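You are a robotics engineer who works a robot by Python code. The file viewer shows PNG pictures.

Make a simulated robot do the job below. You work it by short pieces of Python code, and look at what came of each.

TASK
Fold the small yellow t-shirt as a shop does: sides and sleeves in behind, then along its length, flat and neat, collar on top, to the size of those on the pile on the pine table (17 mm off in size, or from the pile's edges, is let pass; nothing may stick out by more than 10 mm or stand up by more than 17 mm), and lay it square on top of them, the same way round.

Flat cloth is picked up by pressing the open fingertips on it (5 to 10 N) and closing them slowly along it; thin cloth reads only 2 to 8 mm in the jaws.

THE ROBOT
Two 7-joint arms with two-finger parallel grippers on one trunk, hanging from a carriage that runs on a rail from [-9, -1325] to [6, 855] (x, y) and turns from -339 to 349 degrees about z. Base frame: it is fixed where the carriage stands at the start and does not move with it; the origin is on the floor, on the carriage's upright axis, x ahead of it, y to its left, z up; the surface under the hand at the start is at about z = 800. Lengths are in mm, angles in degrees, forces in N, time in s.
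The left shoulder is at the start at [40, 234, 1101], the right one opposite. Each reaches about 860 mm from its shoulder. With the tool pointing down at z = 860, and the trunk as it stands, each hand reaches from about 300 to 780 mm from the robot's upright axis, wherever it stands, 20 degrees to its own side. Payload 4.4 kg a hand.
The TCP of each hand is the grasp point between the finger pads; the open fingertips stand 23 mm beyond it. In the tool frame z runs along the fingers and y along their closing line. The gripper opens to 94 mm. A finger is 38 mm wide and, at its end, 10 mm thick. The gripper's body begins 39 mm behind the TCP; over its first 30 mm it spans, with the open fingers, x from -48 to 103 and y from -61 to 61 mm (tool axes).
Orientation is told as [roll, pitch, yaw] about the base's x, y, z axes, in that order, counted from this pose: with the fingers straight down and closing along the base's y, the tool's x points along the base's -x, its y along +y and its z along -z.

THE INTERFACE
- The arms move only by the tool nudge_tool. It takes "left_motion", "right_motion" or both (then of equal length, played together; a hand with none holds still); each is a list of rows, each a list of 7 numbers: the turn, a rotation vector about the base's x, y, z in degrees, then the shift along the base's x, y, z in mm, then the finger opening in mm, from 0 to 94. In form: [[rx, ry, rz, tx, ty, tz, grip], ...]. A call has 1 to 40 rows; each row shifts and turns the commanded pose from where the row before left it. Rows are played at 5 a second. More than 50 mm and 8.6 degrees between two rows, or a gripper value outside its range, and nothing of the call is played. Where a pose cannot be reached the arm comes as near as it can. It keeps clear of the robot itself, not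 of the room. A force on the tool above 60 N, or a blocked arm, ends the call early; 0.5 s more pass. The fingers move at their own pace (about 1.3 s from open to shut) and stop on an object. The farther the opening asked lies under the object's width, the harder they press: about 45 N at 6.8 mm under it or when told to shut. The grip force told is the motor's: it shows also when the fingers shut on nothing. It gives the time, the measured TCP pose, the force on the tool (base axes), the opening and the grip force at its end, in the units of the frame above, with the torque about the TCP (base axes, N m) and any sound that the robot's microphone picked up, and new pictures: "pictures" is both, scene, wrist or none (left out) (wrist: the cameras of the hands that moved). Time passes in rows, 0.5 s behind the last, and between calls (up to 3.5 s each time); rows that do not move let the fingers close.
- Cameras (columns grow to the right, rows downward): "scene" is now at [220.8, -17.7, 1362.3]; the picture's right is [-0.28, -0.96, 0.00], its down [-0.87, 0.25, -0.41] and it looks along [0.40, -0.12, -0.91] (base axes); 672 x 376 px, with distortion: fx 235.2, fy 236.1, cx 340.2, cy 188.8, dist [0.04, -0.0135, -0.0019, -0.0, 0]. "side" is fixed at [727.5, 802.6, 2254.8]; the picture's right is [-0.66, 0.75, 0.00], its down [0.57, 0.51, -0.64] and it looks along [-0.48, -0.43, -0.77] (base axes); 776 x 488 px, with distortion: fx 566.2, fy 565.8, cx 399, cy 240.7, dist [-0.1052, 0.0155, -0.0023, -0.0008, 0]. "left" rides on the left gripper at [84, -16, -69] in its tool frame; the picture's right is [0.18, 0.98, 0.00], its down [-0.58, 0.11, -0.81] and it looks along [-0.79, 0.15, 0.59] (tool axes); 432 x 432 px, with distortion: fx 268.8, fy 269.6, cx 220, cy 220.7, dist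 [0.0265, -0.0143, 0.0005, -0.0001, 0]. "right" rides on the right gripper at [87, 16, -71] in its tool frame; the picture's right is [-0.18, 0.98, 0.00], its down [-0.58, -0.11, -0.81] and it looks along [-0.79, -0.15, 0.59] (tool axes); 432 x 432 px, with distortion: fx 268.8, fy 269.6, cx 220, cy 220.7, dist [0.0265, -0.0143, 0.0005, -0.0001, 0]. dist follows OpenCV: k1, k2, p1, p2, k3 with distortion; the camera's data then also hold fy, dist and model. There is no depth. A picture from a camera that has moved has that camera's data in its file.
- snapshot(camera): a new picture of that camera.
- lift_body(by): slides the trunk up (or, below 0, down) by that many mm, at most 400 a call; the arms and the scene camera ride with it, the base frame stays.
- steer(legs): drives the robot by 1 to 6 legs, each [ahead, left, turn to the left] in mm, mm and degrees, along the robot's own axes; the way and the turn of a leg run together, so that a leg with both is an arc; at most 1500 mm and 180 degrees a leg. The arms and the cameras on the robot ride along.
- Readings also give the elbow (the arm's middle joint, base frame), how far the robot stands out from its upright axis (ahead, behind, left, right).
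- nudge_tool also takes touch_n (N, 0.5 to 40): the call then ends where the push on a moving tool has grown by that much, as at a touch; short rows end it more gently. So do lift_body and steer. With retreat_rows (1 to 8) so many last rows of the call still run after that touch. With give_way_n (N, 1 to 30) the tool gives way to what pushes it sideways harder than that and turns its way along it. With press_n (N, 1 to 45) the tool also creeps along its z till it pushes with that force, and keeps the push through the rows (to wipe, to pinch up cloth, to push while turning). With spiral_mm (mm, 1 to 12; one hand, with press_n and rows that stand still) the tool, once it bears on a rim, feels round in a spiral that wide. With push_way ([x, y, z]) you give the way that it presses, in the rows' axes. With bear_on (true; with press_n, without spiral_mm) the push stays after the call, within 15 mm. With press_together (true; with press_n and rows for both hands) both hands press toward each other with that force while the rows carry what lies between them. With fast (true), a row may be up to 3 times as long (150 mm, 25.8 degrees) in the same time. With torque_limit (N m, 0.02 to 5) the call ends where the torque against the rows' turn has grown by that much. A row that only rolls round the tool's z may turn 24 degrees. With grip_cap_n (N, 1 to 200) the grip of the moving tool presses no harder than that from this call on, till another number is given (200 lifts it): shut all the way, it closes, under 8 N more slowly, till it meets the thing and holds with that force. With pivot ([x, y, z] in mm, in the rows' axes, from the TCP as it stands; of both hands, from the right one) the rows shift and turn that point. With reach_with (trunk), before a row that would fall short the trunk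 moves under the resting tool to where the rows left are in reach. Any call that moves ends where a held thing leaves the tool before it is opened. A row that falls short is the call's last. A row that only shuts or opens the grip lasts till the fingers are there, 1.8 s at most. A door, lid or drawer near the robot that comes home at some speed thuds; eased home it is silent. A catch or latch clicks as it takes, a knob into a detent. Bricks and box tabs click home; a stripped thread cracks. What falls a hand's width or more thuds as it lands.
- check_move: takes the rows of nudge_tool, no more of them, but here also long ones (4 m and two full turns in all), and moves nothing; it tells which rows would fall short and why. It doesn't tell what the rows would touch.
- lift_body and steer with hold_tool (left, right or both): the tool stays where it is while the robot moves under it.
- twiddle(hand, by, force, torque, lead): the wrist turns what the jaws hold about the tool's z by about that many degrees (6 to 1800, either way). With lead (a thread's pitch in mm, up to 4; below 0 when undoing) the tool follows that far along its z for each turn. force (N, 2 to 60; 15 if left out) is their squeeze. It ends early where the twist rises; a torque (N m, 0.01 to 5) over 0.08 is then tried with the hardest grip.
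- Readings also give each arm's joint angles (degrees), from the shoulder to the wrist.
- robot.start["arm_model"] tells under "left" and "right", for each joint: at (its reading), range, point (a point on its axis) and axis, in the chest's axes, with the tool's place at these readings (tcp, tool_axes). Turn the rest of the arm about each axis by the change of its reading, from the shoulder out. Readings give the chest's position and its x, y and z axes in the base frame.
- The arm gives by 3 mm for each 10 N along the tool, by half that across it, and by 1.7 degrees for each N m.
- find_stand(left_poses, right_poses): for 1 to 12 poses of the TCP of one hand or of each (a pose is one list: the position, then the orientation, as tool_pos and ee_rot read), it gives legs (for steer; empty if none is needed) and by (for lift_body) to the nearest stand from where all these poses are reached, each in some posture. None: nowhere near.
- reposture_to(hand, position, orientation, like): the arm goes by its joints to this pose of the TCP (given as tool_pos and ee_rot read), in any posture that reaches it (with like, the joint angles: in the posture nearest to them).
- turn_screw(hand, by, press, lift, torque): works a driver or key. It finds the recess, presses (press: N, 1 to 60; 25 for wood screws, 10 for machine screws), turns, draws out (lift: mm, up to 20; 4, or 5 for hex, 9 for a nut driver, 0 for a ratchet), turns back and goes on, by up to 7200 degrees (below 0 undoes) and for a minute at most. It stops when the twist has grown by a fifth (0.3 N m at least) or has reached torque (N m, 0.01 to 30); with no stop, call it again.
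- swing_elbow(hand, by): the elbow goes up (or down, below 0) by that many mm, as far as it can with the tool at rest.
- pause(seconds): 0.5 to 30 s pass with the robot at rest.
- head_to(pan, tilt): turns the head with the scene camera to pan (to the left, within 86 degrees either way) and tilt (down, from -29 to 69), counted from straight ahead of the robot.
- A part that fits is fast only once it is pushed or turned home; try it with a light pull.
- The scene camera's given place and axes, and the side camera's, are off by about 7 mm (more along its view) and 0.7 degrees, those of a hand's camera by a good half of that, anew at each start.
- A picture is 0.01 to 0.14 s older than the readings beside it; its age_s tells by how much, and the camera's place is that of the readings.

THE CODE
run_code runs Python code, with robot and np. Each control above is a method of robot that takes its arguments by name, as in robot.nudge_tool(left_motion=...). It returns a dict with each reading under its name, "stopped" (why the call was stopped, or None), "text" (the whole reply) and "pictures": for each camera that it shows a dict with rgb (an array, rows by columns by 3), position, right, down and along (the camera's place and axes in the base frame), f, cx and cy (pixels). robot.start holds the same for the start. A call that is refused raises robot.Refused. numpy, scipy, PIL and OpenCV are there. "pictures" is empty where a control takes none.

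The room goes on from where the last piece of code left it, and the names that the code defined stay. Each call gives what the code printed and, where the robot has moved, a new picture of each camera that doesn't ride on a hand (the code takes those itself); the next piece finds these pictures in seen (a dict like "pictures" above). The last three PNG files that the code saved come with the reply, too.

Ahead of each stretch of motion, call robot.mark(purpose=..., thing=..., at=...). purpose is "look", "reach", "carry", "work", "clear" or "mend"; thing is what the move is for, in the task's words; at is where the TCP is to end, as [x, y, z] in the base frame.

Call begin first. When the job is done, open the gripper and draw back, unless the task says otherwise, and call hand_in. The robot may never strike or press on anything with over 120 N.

Request:
begin()

```text
The code runs in /workdir/runs/start0.
clock: 0.0
left_tool_pos: [586.9, 256.6, 1142.3]
left_ee_rot: [0.0, 0.0, 0.1]
left_force: [0.0, 0.0, 0.0]
left_ft_torque: [0.0, 0.0, 0.0]
left_gripper_width: 93.9
left_grip_force: 0.1
left_joint angles: [119.1, 37.3, -104.9, 78.1, 111.7, -97.9, 39.4]
left_elbow: [320.0, 437.0, 1248.0]
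right_tool_pos: [585.9, -206.8, 1096.3]
right_ee_rot: [0.0, 0.0, 0.0]
right_force: [0.0, 0.0, 0.0]
right_ft_torque: [0.0, 0.0, 0.0]
right_gripper_width: 93.9
right_grip_force: 0.1
right_joint angles: [108.7, 35.1, -94.2, 82.5, -75.7, 98.4, -132.2]
right_elbow: [348.0, -424.0, 1203.0]
trunk travel left (down, up): [-318.0, 452.0]
robot x, y, heading: [-2.2, -1.3, -0.1]
stands out: [640.0, 90.0, 520.0, 500.0]
chest position: [-0.0, -0.0, 1101.3]
chest axes: [[1.0, 0.0, 0.0], [0.0, 1.0, 0.0], [0.0, 0.0, 1.0]]
head pan, tilt: [-16.2, 65.6]
at 0 s; pictures: scene, side
```

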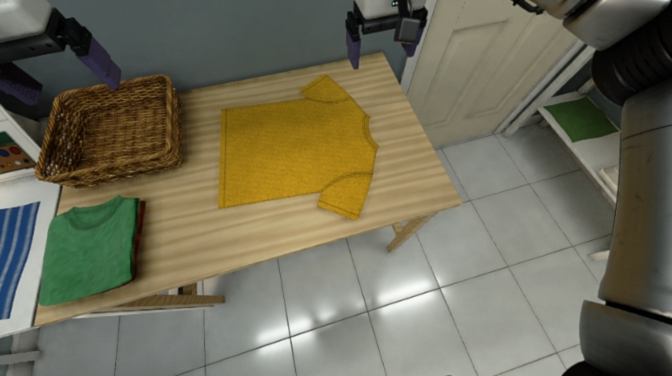

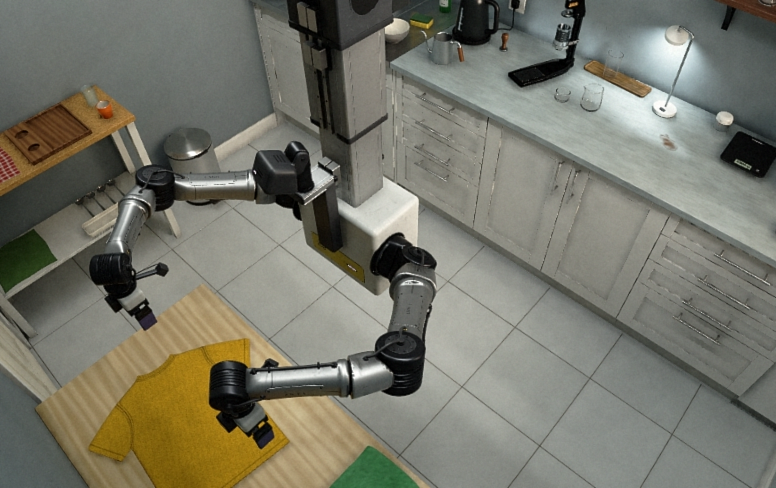

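```python
import numpy as np, cv2, json
from PIL import Image
print(robot.start.keys())
for k,v in robot.start.items():
    if k not in('pictures',): print(k, v if k!='text' else '')
P={}
for c in ['scene','side','left','right']:
    r=robot.snapshot(camera=c)
    P[c]=r['pictures'][c]
    print(c,{k:v for k,v in P[c].items() if k!='rgb'})
def save(name,rgb,s=1,box=None):
    im=Image.fromarray(rgb)
    if box: im=im.crop(box)
    im=im.resize((int(im.width*s),int(im.height*s)),Image.BICUBIC); im.save(name)
save('scene.png',P['scene']['rgb'],3,(0,20,500,350))
save('lr.png',np.hstack([P['left']['rgb'],P['right']['rgb']]),2)
save('side.png',P['side']['rgb'],3,(0,250,500,488))
```

```text
dict_keys(['stopped', 'text', 'clock', 'left_tool_pos', 'left_ee_rot', 'left_force', 'left_ft_torque', 'left_gripper_width', 'left_grip_force', 'left_joint angles', 'left_elbow', 'right_tool_pos', 'right_ee_rot', 'right_force', 'right_ft_torque', 'right_gripper_width', 'right_grip_force', 'right_joint angles', 'right_elbow', 'trunk travel left (down, up)', 'robot x, y, heading', 'stands out', 'chest position', 'chest axes', 'head pan, tilt', 'pictures', 'arm_model'])
stopped None
text 
clock 0.0
left_tool_pos [586.9, 256.6, 1142.3]
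left_ee_rot [0.0, 0.0, 0.1]
left_force [0.0, 0.0, 0.0]
left_ft_torque [0.0, 0.0, 0.0]
left_gripper_width 93.9
left_grip_force 0.1
left_joint angles [119.1, 37.3, -104.9, 78.1, 111.7, -97.9, 39.4]
left_elbow [320.0, 437.0, 1248.0]
right_tool_pos [585.9, -206.8, 1096.3]
right_ee_rot [0.0, 0.0, 0.0]
right_force [0.0, 0.0, 0.0]
right_ft_torque [0.0, 0.0, 0.0]
right_gripper_width 93.9
right_grip_force 0.1
right_joint angles [108.7, 35.1, -94.2, 82.5, -75.7, 98.4, -132.2]
right_elbow [348.0, -424.0, 1203.0]
trunk travel left (down, up) [-318.0, 452.0]
robot x, y, heading [-2.2, -1.3, -0.1]
stands out [640.0, 90.0, 520.0, 500.0]
chest position [-0.0, -0.0, 1101.3]
chest axes [[1.0, 0.0, 0.0], [0.0, 1.0, 0.0], [0.0, 0.0, 1.0]]
head pan, tilt [-16.2, 65.6]
arm_model {'left': {'at': [119.07, 37.31, -104.91, 78.12, 111.69, -97.9, 39.36], 'range': [[-66.0, 170.0], [-23.0, 147.0], [-147.0, 147.0], [2.0, 144.0], [-164.0, 164.0], [-115.0, 115.0], [-172.0, 172.0]], 'point': [[40.0, 161.4, 0.0], [40.0, 234.3, 0.0], [118.1, 302.5, 43.4], [320.3, 437.3, 146.6], [417.3, 395.5, 172.4], [586.9, 256.6, 203.0], [586.9, 256.6, 148.0]], 'axis': [[0.0, -1.0, 0.0], [-0.4859, 0.0, 0.874], [-0.6952, -0.6062, -0.3864], [0.3332, 0.2046, -0.9204], [-0.7664, 0.6273, -0.138], [-0.6334, -0.7738, 0.0002], [-0.0002, 0.0005, 1.0]], 'slides': [False, False, False, False, False, False, False], 'tcp': [586.9, 256.5, 41.0], 'tool_axes': [[-1.0, -0.0011, -0.0002], [-0.0011, 1.0, -0.0005], [0.0002, -0.0005, -1.0]]}, 'right': {'at': [108.65, 35.12, -94.23, 82.46, -75.71, 98.4, -132.16], 'range': [[-66.0, 170.0], [-23.0, 147.0], [-147.0, 147.0], [2.0, 144.0], [-164.0, 164.0], [-115.0, 115.0], [-172.0, 172.0]], 'point': [[40.0, -161.4, 0.0], [40.0, -234.4, 0.0], [127.1, -299.0, 29.4], [348.0, -424.3, 101.5], [438.8, -369.1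, 124.5], [585.8, -206.9, 157.0], [585.9, -206.9, 102.0]], 'axis': [[0.0, -1.0, 0.0], [0.3198, 0.0, -0.9475], [0.775, -0.5754, 0.2616], [-0.2787, 0.0604, 0.9585], [0.6641, 0.7331, 0.1469], [-0.7411, 0.6714, -0.0003], [0.0008, 0.0004, -1.0]], 'slides': [False, False, False, False, False, False, False], 'tcp': [585.9, -206.8, -5.0], 'tool_axes': [[-1.0, 0.0003, -0.0008], [0.0003, 1.0, 0.0004], [0.0008, 0.0004, -1.0]]}}
scene {'position': array([ 220.8,  -17.7, 1362.3]), 'right': array([-0.2793, -0.9602,  0.    ]), 'down': array([-0.8747,  0.2544, -0.4126]), 'along': array([ 0.3962, -0.1152, -0.9109]), 'f': 235.2, 'cx': 340.2, 'cy': 188.8, 'fy': 236.1, 'dist': array([ 0.04  , -0.0135, -0.0019, -0.    ,  0.    ]), 'model': 'radial', 'age_s': 0.032}
side {'position': array([ 727.5,  802.6, 2254.8]), 'right': array([-0.6639,  0.7479,  0.    ]), 'down': array([ 0.5724,  0.5081, -0.6436]), 'along': array([-0.4813, -0.4273, -0.7653]), 'f': 566.2, 'cx': 399.0, 'cy': 240.7, 'fy': 565.8, 'dist': array([-0.1052,  0.0155, -0.0023, -0.0008,  0.    ]), 'model': 'radial', 'age_s': 0.08}
left {'position': array([ 502.2,  241. , 1211. ]), 'right': array([-1.855e-01,  9.827e-01,  1.000e-04]), 'down': array([0.5809, 0.1096, 0.8066]), 'along': array([ 0.7926,  0.1496, -0.5912]), 'f': 268.8, 'cx': 220.0, 'cy': 220.7, 'fy': 269.6, 'dist': array([ 0.0265, -0.0143,  0.0005, -0.0001,  0.    ]), 'model': 'radial', 'age_s': 0.028}
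right {'position': array([ 498.3, -190.9, 1167.5]), 'right': array([0.1842, 0.9829, 0.001 ]), 'down': array([ 0.5807, -0.1096,  0.8067]), 'along': array([ 0.793, -0.148, -0.591]), 'f': 268.8, 'cx': 220.0, 'cy': 220.7, 'fy': 269.6, 'dist': array([ 0.0265, -0.0143,  0.0005, -0.0001,  0.    ]), 'model': 'radial', 'age_s': 0.039}
at 0 s; pictures: scene.png, lr.png, side.png
```

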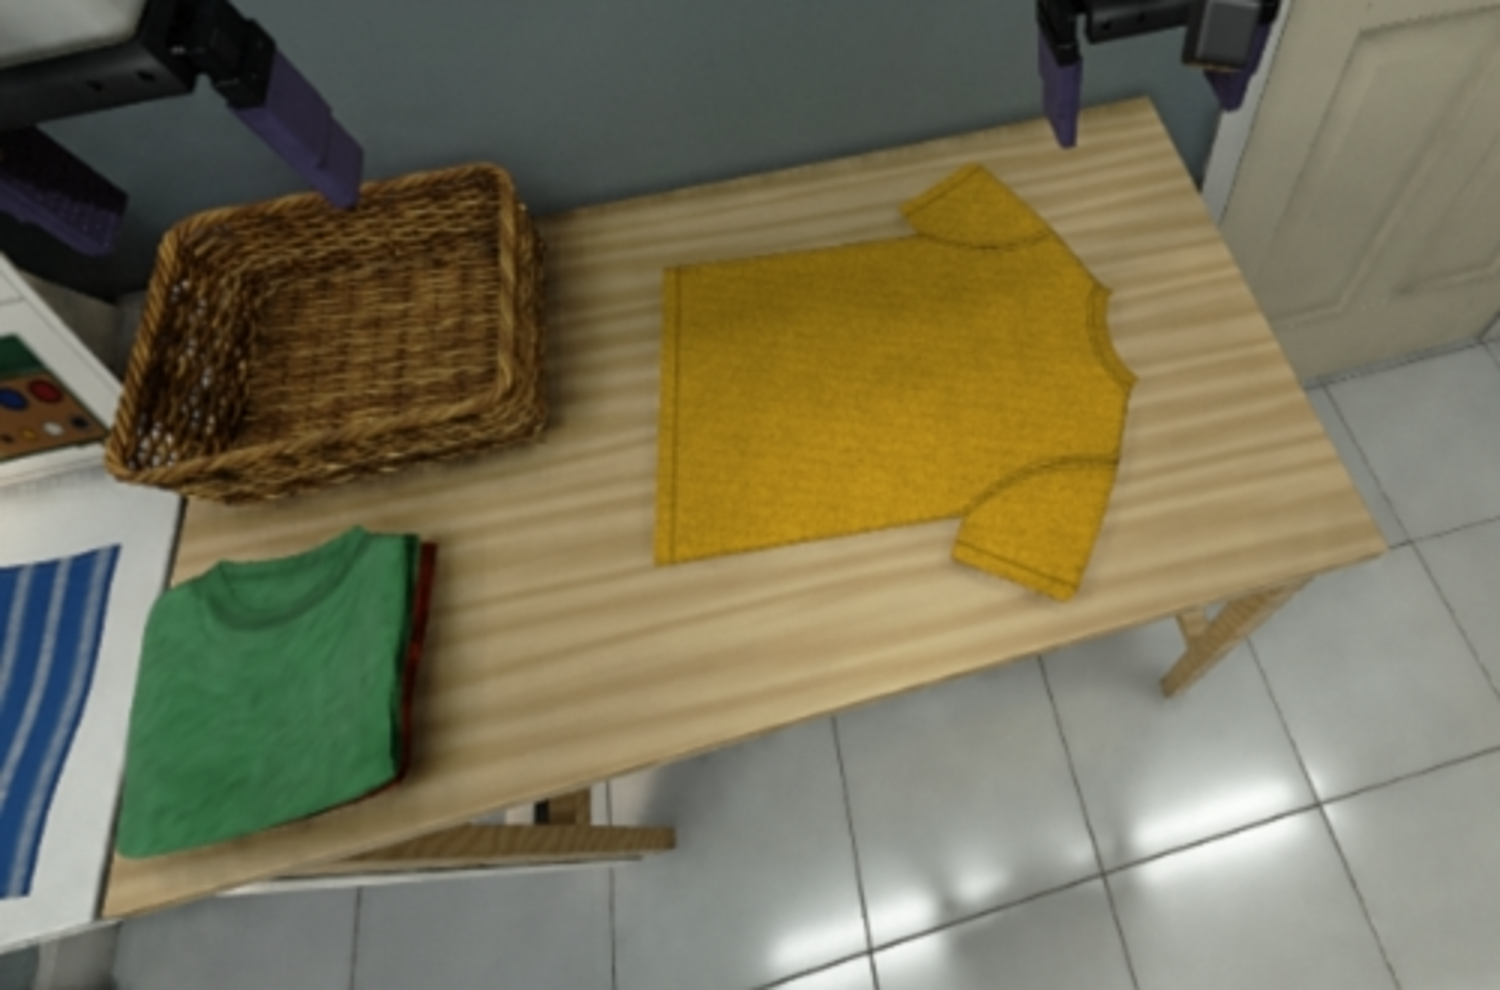

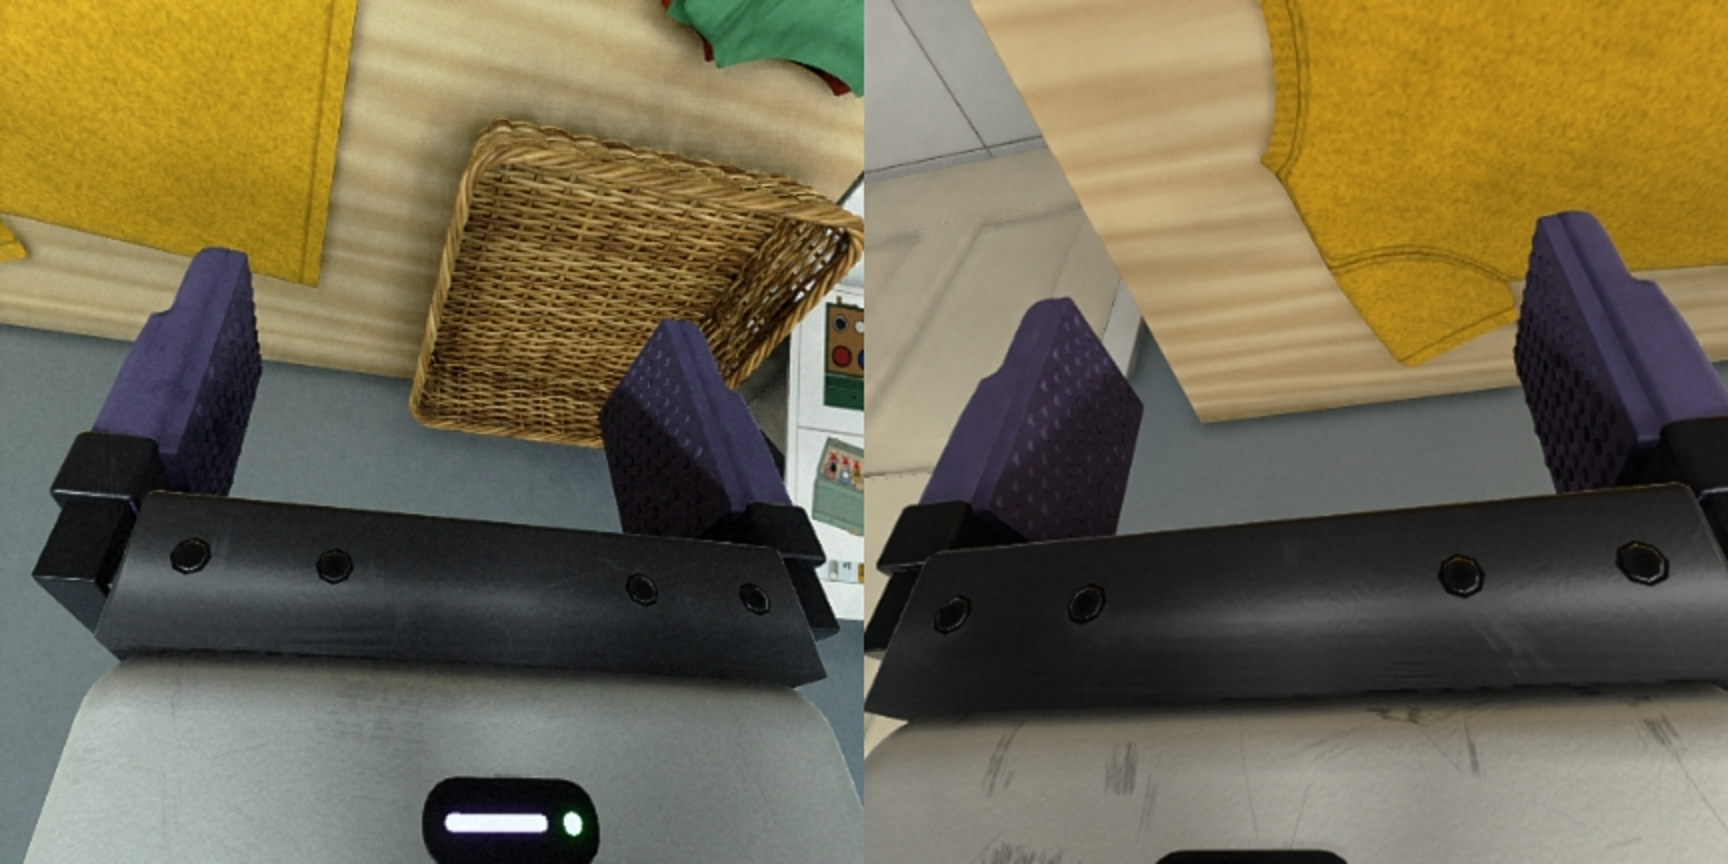

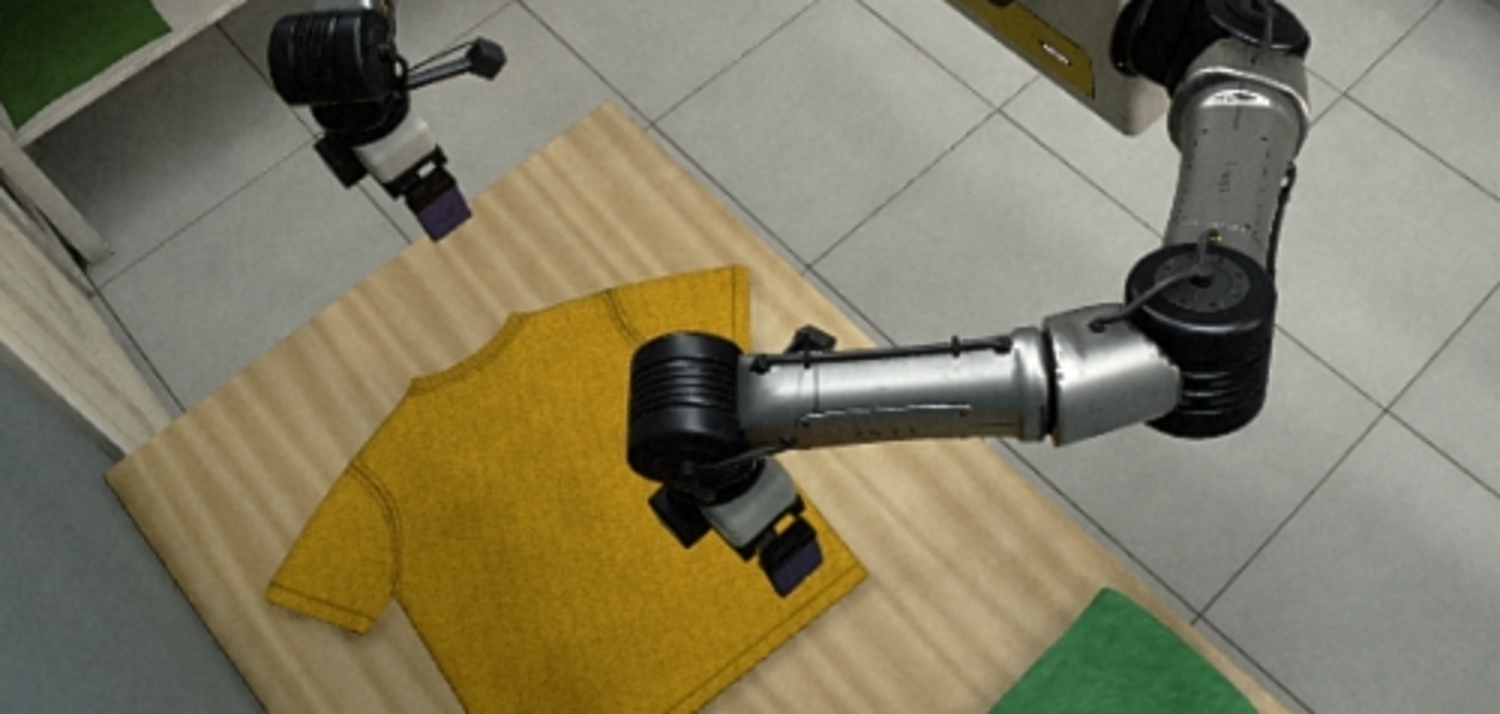

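```python
def KD(c):
    return np.array([[c['f'],0,c['cx']],[0,c.get('fy',c['f']),c['cy']],[0,0,1.]]),np.array(c['dist'],float)
def Rc(c): return np.array([c['right'],c['down'],c['along']],float)
def proj(c,X):
    X=np.asarray(X,float).reshape(-1,3); q=(X-c['position'])@Rc(c).T
    K,D=KD(c); x=q[:,0]/q[:,2]; y=q[:,1]/q[:,2]; r2=x*x+y*y
    k1,k2,p1,p2,k3=D; f=1+k1*r2+k2*r2*r2+k3*r2**3
    xd=x*f+2*p1*x*y+p2*(r2+2*x*x); yd=y*f+p1*(r2+2*y*y)+2*p2*x*y
    uv=np.stack([K[0,0]*xd+K[0,2],K[1,1]*yd+K[1,2]],1)
    uv[(q[:,2]<=1)|(r2>4)]=-1000
    return uv
def ray(c,uv):
    K,D=KD(c); n=cv2.undistortPointsIter(np.asarray(uv,float).reshape(-1,1,2),K,D,None,None,(3,100,1e-9)).reshape(-1,2)
    d=np.c_[n,np.ones(len(n))]@Rc(c); return d/np.linalg.norm(d,axis=1)[:,None]
def back(c,uv,z):
    d=ray(c,uv); t=(z-c['position'][2])/d[:,2]; return c['position']+d*t[:,None]
def tri(obs):
    A=np.zeros((3,3));b=np.zeros(3)
    for c,uv in obs:
        d=ray(c,uv)[0];M=np.eye(3)-np.outer(d,d);A+=M;b+=M@c['position']
    X=np.linalg.solve(A,b)
    return X,[np.round(proj(c,X)[0]-uv,1) for c,uv in obs]
def ortho(c,z,x0=250,x1=950,y0=-450,y1=750,s=1.3,grid=50):
    # up=+x, left=+y
    H=int((x1-x0)*s);W=int((y1-y0)*s)
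    xs=x1-np.arange(H)/s; ys=y1-np.arange(W)/s
    X,Y=np.meshgrid(xs,ys,indexing='ij')
    uv=proj(c,np.stack([X.ravel(),Y.ravel(),np.full(X.size,z)],1)).astype(np.float32)
    im=cv2.remap(c['rgb'],uv[:,0].reshape(H,W),uv[:,1].reshape(H,W),cv2.INTER_CUBIC)
    if grid:
        ov=im.copy()
        for x in range(int(np.ceil(x0/grid))*grid,int(x1)+1,grid):
            r=int(round((x1-x)*s)); cv2.line(ov,(0,r),(W,r),(255,255,255),1); cv2.putText(im,str(x),(2,r-2),0,0.45,(255,0,0),1);cv2.putText(ov,str(x),(2,r-2),0,0.45,(255,0,0),1)
        for y in range(int(np.ceil(y0/grid))*grid,int(y1)+1,grid):
            r=int(round((y1-y)*s)); cv2.line(ov,(r,0),(r,H),(255,255,255),1); cv2.putText(im,str(y),(r+2,12),0,0.45,(255,0,0),1);cv2.putText(ov,str(y),(r+2,12),0,0.45,(255,0,0),1)
        im=cv2.addWeighted(im,0.7,ov,0.3,0)
    return im
P0=P
sc=lambda u,v:np.array([(u+.5)/3-.5,(v+.5)/3-.5+20])
sd=lambda u,v:np.array([(u+.5)/3-.5,(v+.5)/3-.5+250])
lf=lambda u,v:np.array([(u+.5)/2-.5,(v+.5)/2-.5])
rt=lambda u,v:np.array([(u-864+.5)/2-.5,(v+.5)/2-.5])
print(tri([(P['scene'],sc(1386,550)),(P['side'],sd(608,101))]))
print(tri([(P['scene'],sc(1148,97)),(P['side'],sd(106,474)),(P['right'],rt(1201,421))]))
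print(tri([(P['scene'],sc(979,164)),(P['side'],sd(266,598)),(P['right'],rt(1408,367))]))
print(tri([(P['scene'],sc(1111,291)),(P['side'],sd(411,380)),(P['right'],rt(1261,160))]))
print(tri([(P['scene'],sc(655,565)),(P['side'],sd(869,574))]))
print(tri([(P['scene'],sc(665,268)),(P['left'],lf(318,287))]))
print(tri([(P['scene'],sc(358,526)),(P['left'],lf(718,68))]))
Image.fromarray(ortho(P['scene'],800)).save('o1.png')
Image.fromarray(ortho(P['side'],800)).save('o2.png')
```

```text
(array([ 351.40071107, -402.36474093,  750.59645883]), [array([-0.5,  0.4]), array([-0.5, -0.3])])
(array([ 957.78336507, -393.65422219,  773.62921644]), [array([ 0.4, -0.1]), array([-1.8, -1.3]), array([ 2.4, -1.9])])
(array([ 907.1156607 , -161.82145886,  777.89430485]), [array([-1.2, -0.7]), array([-0.7, -0.5]), array([-1.1, -1.8])])
(array([ 690.34336536, -255.96338928,  768.58925066]), [array([0.8, 0.9]), array([ 0. , -0.3]), array([2. , 2.5])])
(array([512.67728413, 226.6078906 , 780.42081674]), [array([ 0.7, -1.2]), array([ 1.2, -0.1])])
(array([841.21167268, 188.87875256, 787.24102255]), [array([ 0. , -1.5]), array([ 1.1, -2.2])])
(array([608.30694549, 452.97576061, 796.7560068 ]), [array([ 1.7, -1. ]), array([ 3.3, -1.3])])
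at 0 s; pictures: o1.png, o2.png
```

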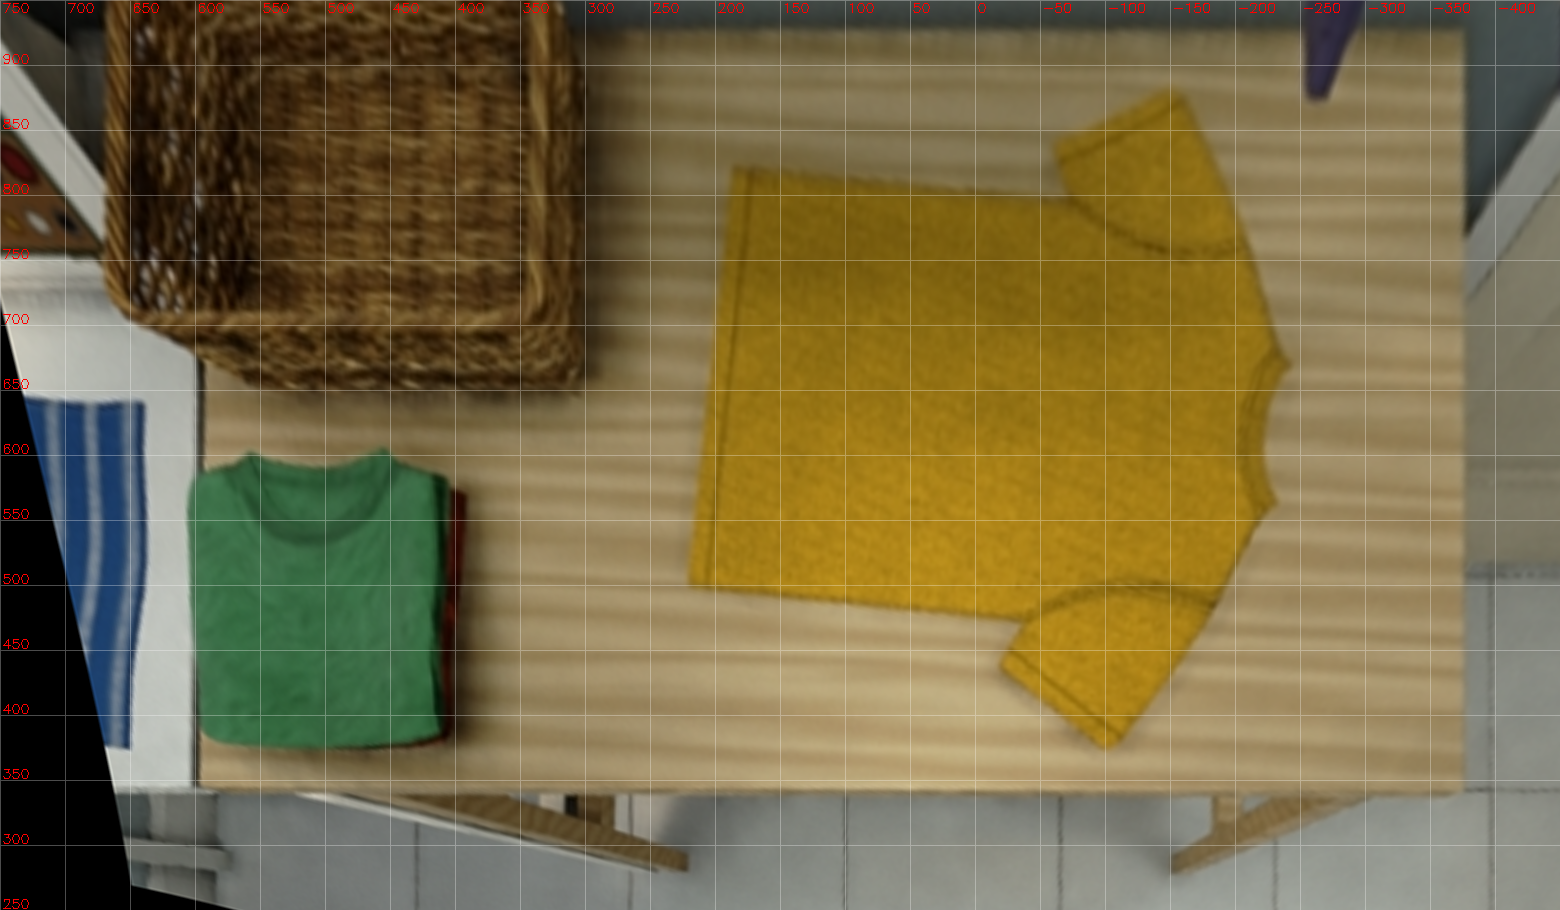

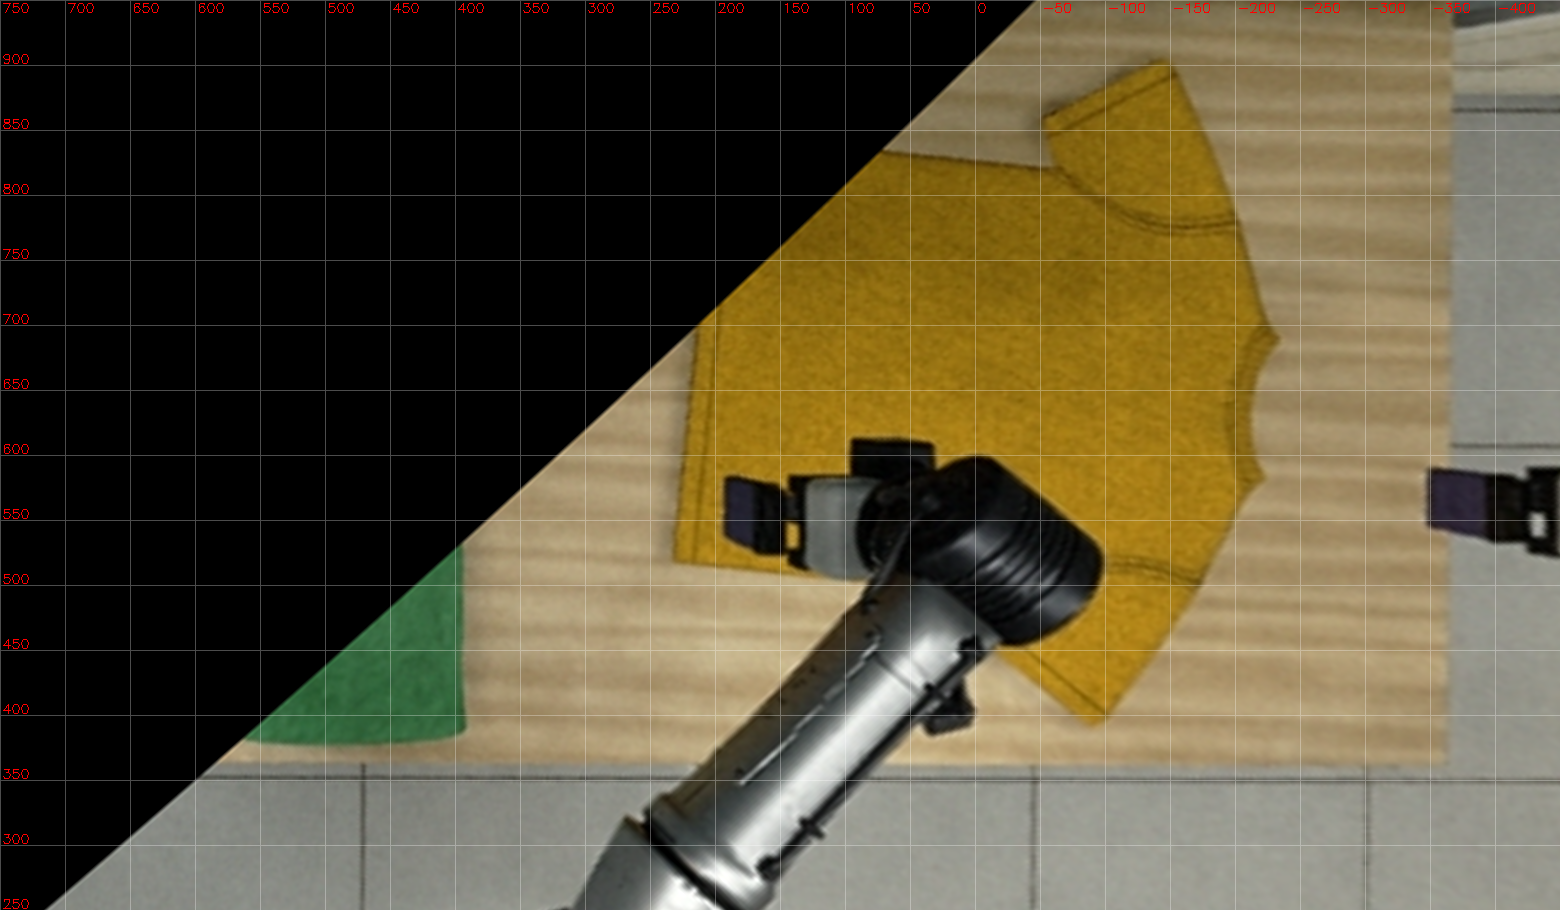

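```python
from scipy.optimize import least_squares
from scipy.spatial.transform import Rotation as Rot
def corr(c,p):
    # p: 3 rot (deg, cam axes), 3 shift (mm, cam axes)
    R=Rc(c); u,_,vt=np.linalg.svd(R); R=u@vt
    R2=Rot.from_rotvec(np.radians(p[:3])).as_matrix()@R
    d=dict(c); d['right'],d['down'],d['along']=R2; d['position']=np.array(c['position'])+np.array(p[3:])@R
    return d
obs={ # name:(on table?, {cam:uv})
'tNR':(1,{'scene':sc(1386,550),'side':sd(608,101)}),
'tFR':(1,{'scene':sc(1148,97),'side':sd(106,474),'right':rt(1201,421)}),
'fsT':(1,{'scene':sc(979,164),'side':sd(266,598),'right':rt(1408,367)}),
'fsB':(1,{'scene':sc(901,209),'side':sd(363,635),'left':lf(26,257)}),
'colF':(1,{'scene':sc(1111,291),'side':sd(411,380),'right':rt(1261,160)}),
'colN':(1,{'scene':sc(1137,380),'side':sd(512,313)}),
'shF':(1,{'scene':sc(1055,232),'side':sd(351,463),'right':rt(1329,268)}),
'shN':(1,{'scene':sc(1119,461),'side':sd(609,290)}),
'apF':(1,{'scene':sc(921,236),'side':sd(394,597),'right':rt(1510,281)}),
'nsT':(1,{'scene':sc(1069,602),'side':sd(747,265)}),
'hemN':(1,{'scene':sc(655,565),'side':sd(869,574)}),
'hemF':(1,{'scene':sc(665,268),'left':lf(318,287)}),
'pcol':(0,{'scene':sc(358,526),'left':lf(718,68)}),
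'pNR':(0,{'scene':sc(400,772),'side':sd(1104,588)}),
}
cams=['scene','side','left','right']; sig={'scene':(.45,4.5),'side':(.45,4.5),'left':(.25,2.5),'right':(.25,2.5)}
names=list(obs)
def unpack(v):
    return {c:v[6*i:6*i+6] for i,c in enumerate(cams)},v[24],v[25:].reshape(-1,3)
def res(v,zfix=None):
    cp,z,X=unpack(v); r=[]
    C={c:corr(P0[c],cp[c]) for c in cams}
    for c in cams: r+=list(cp[c][:3]/sig[c][0])+list(cp[c][3:]/sig[c][1])
    for n,x in zip(names,X):
        t,o=obs[n]
        if t: r.append((x[2]-z)/1.0)
        for c,uv in o.items(): r+=list((proj(C[c],x)[0]-uv)/(0.5 if t else 1.2))
    if zfix: r.append((z-zfix)/0.5)
    return np.array(r)
X0=np.array([back(P0['scene'],obs[n][1]['scene'],785)[0] for n in names])
s=least_squares(res,np.r_[np.zeros(24),785,X0.ravel()])
cp,z,X=unpack(s.x); cov=np.linalg.inv(s.jac.T@s.jac)
print('z',z,np.sqrt(cov[24,24]),s.cost)
for c in cams: print(c,np.round(cp[c],2))
for n,x in zip(names,X): print(n,np.round(x,1))
Image.fromarray(ortho(corr(P0['scene'],cp['scene']),z,300,1000)).save('o1.png')
im=P0['side']['rgb'].copy()
for h in ['left','right']:
    for X_ in [P0[h]['position'],np.array(robot.start[h+'_tool_pos']),np.array(robot.start[h+'_tool_pos'])+[0,0,162]]:
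        u=proj(corr(P0['side'],cp['side']),X_)[0]; cv2.circle(im,tuple(int(round(a)) for a in u),2,(255,0,0),-1)
save('side.png',im,4,(60,220,360,470))
```

```text
z 799.4882264998473 3.288814352997995 24.144439194701306
scene [-0.47  0.02 -0.14  1.99  0.59 -3.73]
side [-0.47 -0.12 -0.38  0.56 -0.84  0.24]
left [-0.18  0.21 -0.07 -0.47 -0.59 -4.04]
right [0.13 0.02 0.04 2.38 0.05 5.14]
tNR [ 344.7 -378.7  799.3]
tFR [ 937.9 -385.6  799.1]
fsT [ 891.3 -161.6  799.8]
fsB [848.  -66.2 799.6]
colF [ 676.4 -250.8  799. ]
colN [ 567.3 -236.8  799.7]
shF [ 767.  -218.4  800. ]
shN [ 487.3 -188.6  799.8]
apF [807.7 -76.4 799.1]
nsT [ 375.5 -105.7  799.7]
hemN [505.9 220.1 799.4]
hemF [832.9 185.1 799.4]
pcol [600.8 437.8 819.2]
pNR [384.4 390.2 825.2]
at 0 s; pictures: o1.png, side.png
```

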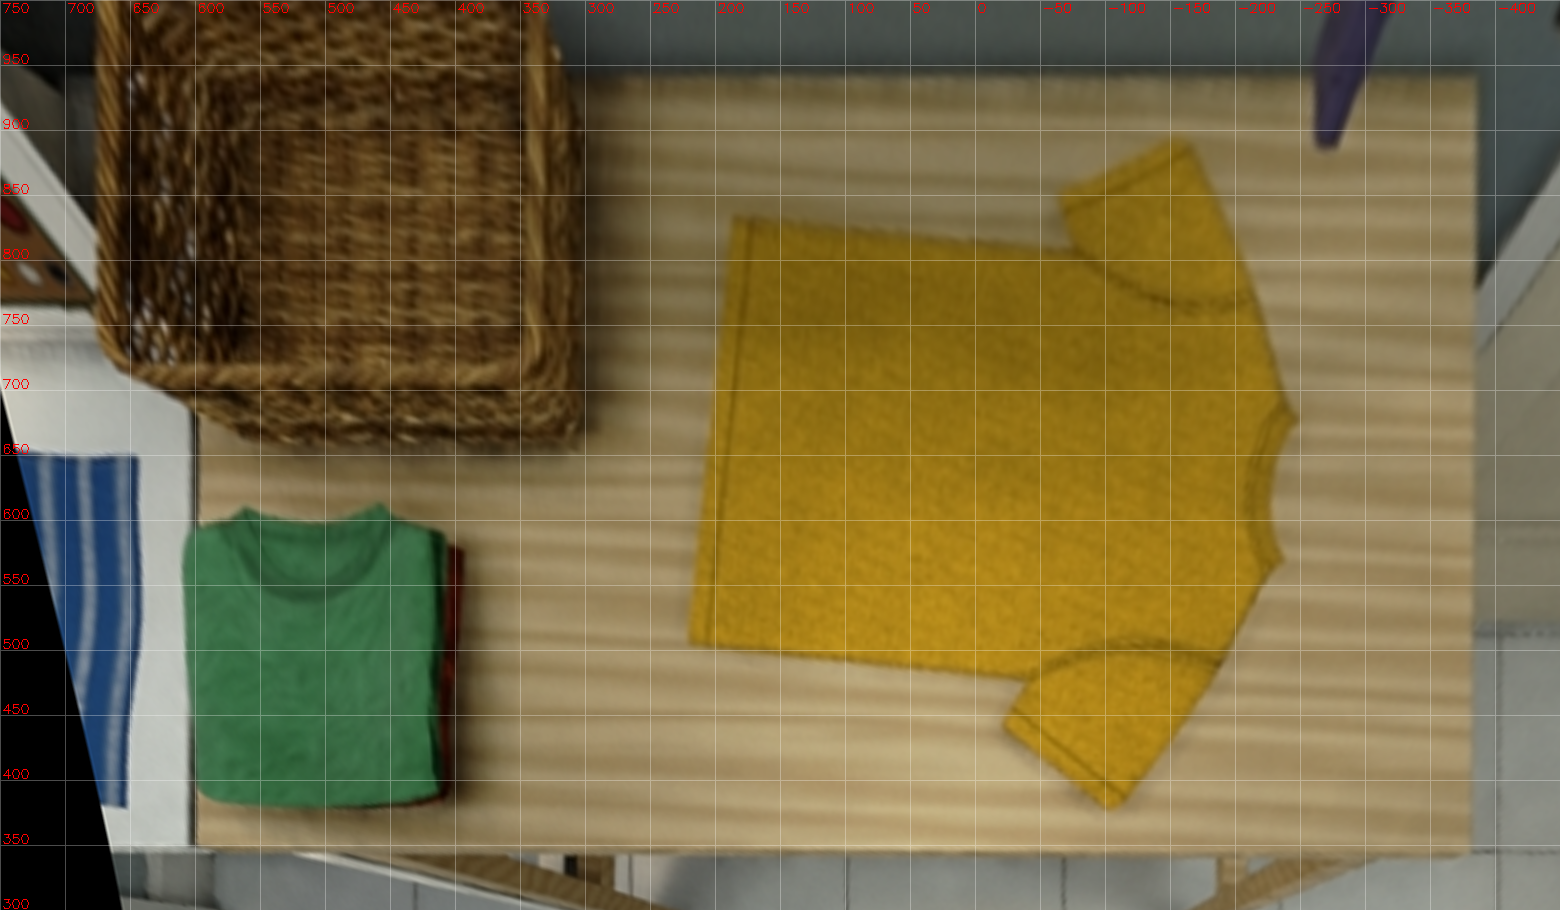

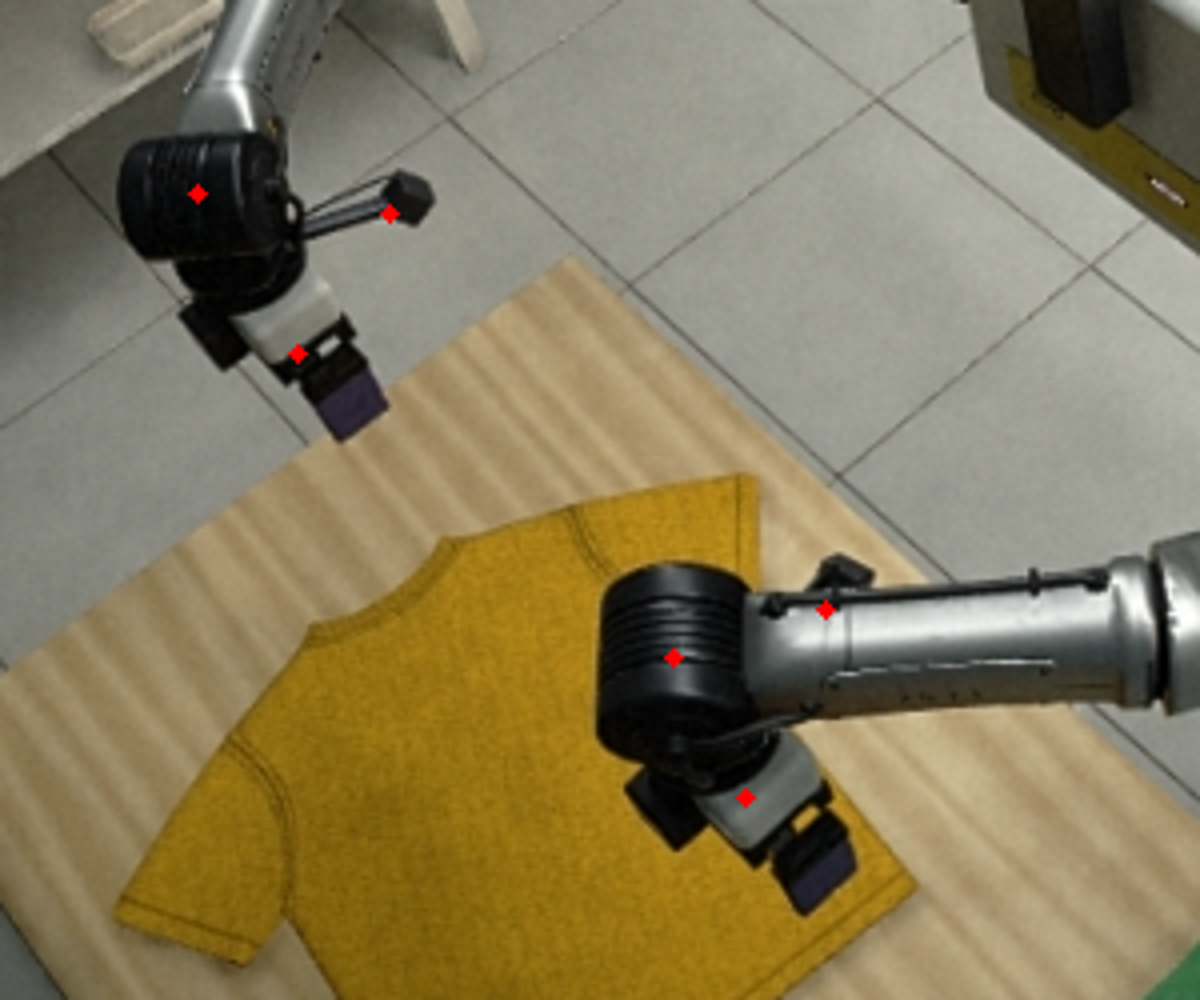

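```python
CP={c:cp[c].copy() for c in cams}
AM=robot.start['arm_model']
def fk(h,q):
    m=AM[h]; R=np.eye(3); t=np.zeros(3); pts=[]
    for i in range(7):
        p=np.array(m['point'][i]); a=np.array(m['axis'][i]); a=a/np.linalg.norm(a)
        pts.append(R@p+t)
        Ri=Rot.from_rotvec(a*np.radians(q[i]-m['at'][i])).as_matrix()
        t=R@(p-Ri@p)+t; R=R@Ri
    T=np.array(m['tool_axes']).T
    return R@np.array(m['tcp'])+t,R@T,np.array(pts)
R0=np.diag([-1.,1,-1])
def Rrpy(rpy): return Rot.from_euler('xyz',rpy,degrees=True).as_matrix()@R0
def state(r=None):
    global S
    if r is not None: S=r
    return S
S=robot.start
def pose(h): return np.array(S[h+'_tool_pos'],float),Rrpy(S[h+'_ee_rot'])
def Rz(a): return Rot.from_euler('z',a,degrees=True).as_matrix()
def Rax(ax,a): ax=np.array(ax,float); return Rot.from_rotvec(ax/np.linalg.norm(ax)*np.radians(a)).as_matrix()
def longrows(h,wps):
    p,R=pose(h); rows=[]
    for (p2,R2,g) in wps:
        rows.append(list(np.degrees(Rot.from_matrix(R2@R.T).as_rotvec()))+list(np.array(p2)-p)+[g]); p=np.array(p2,float);R=R2
    return rows
O=np.array([622.,-244]); th=np.radians(6.07); ev=np.array([np.sin(th),np.cos(th)]); eu=np.array([np.cos(th),-np.sin(th)])
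def W(u,v,z,O_=None): return np.r_[(O if O_ is None else O_)+u*eu+v*ev,z]
O2=O+[-155,-20]
Rs=Rz(-96)@R0; evv=np.r_[ev,0]
L=[(W(-140,427,880),Rs,36),(W(-140,427,824),Rs,36),(W(-140,427,845,O2),Rs,0),(W(-95,427,870,O2),Rax(evv,20)@Rs,0),(W(-60,427,830,O2),Rax(evv,45)@Rs,0),(W(-30,427,880,O2),Rax(evv,20)@Rs,36),(W(140,427,824,O2),Rs,36),(W(60,427,830,O2),Rax(evv,-45)@Rs,0)]
Rr=[(W(-212,145,880),Rs,36),(W(-212,145,824),Rs,36),(W(-212,145,845,O2),Rs,0),(W(-95,145,930,O2),Rax(evv,20)@Rs,0),(W(20,145,830,O2),Rax(evv,45)@Rs,0),(W(50,145,880,O2),Rax(evv,20)@Rs,36),(W(212,145,824,O2),Rs,36),(W(-20,145,830,O2),Rax(evv,-45)@Rs,0)]
r=robot.check_move(left_motion=longrows('left',L),right_motion=longrows('right',Rr)); print(r['text'])
save('a.png',P0['right']['rgb'],5,(170,0,350,200))
save('b.png',P0['left']['rgb'],8,(320,0,432,70))
Image.fromarray(ortho(corr(P0['scene'],CP['scene']),824,330,700,340,650,3,25)).save('o1.png')
```

```text
every row is in reach
at 0 s; pictures: scene, side, a.png, b.png, o1.png
```

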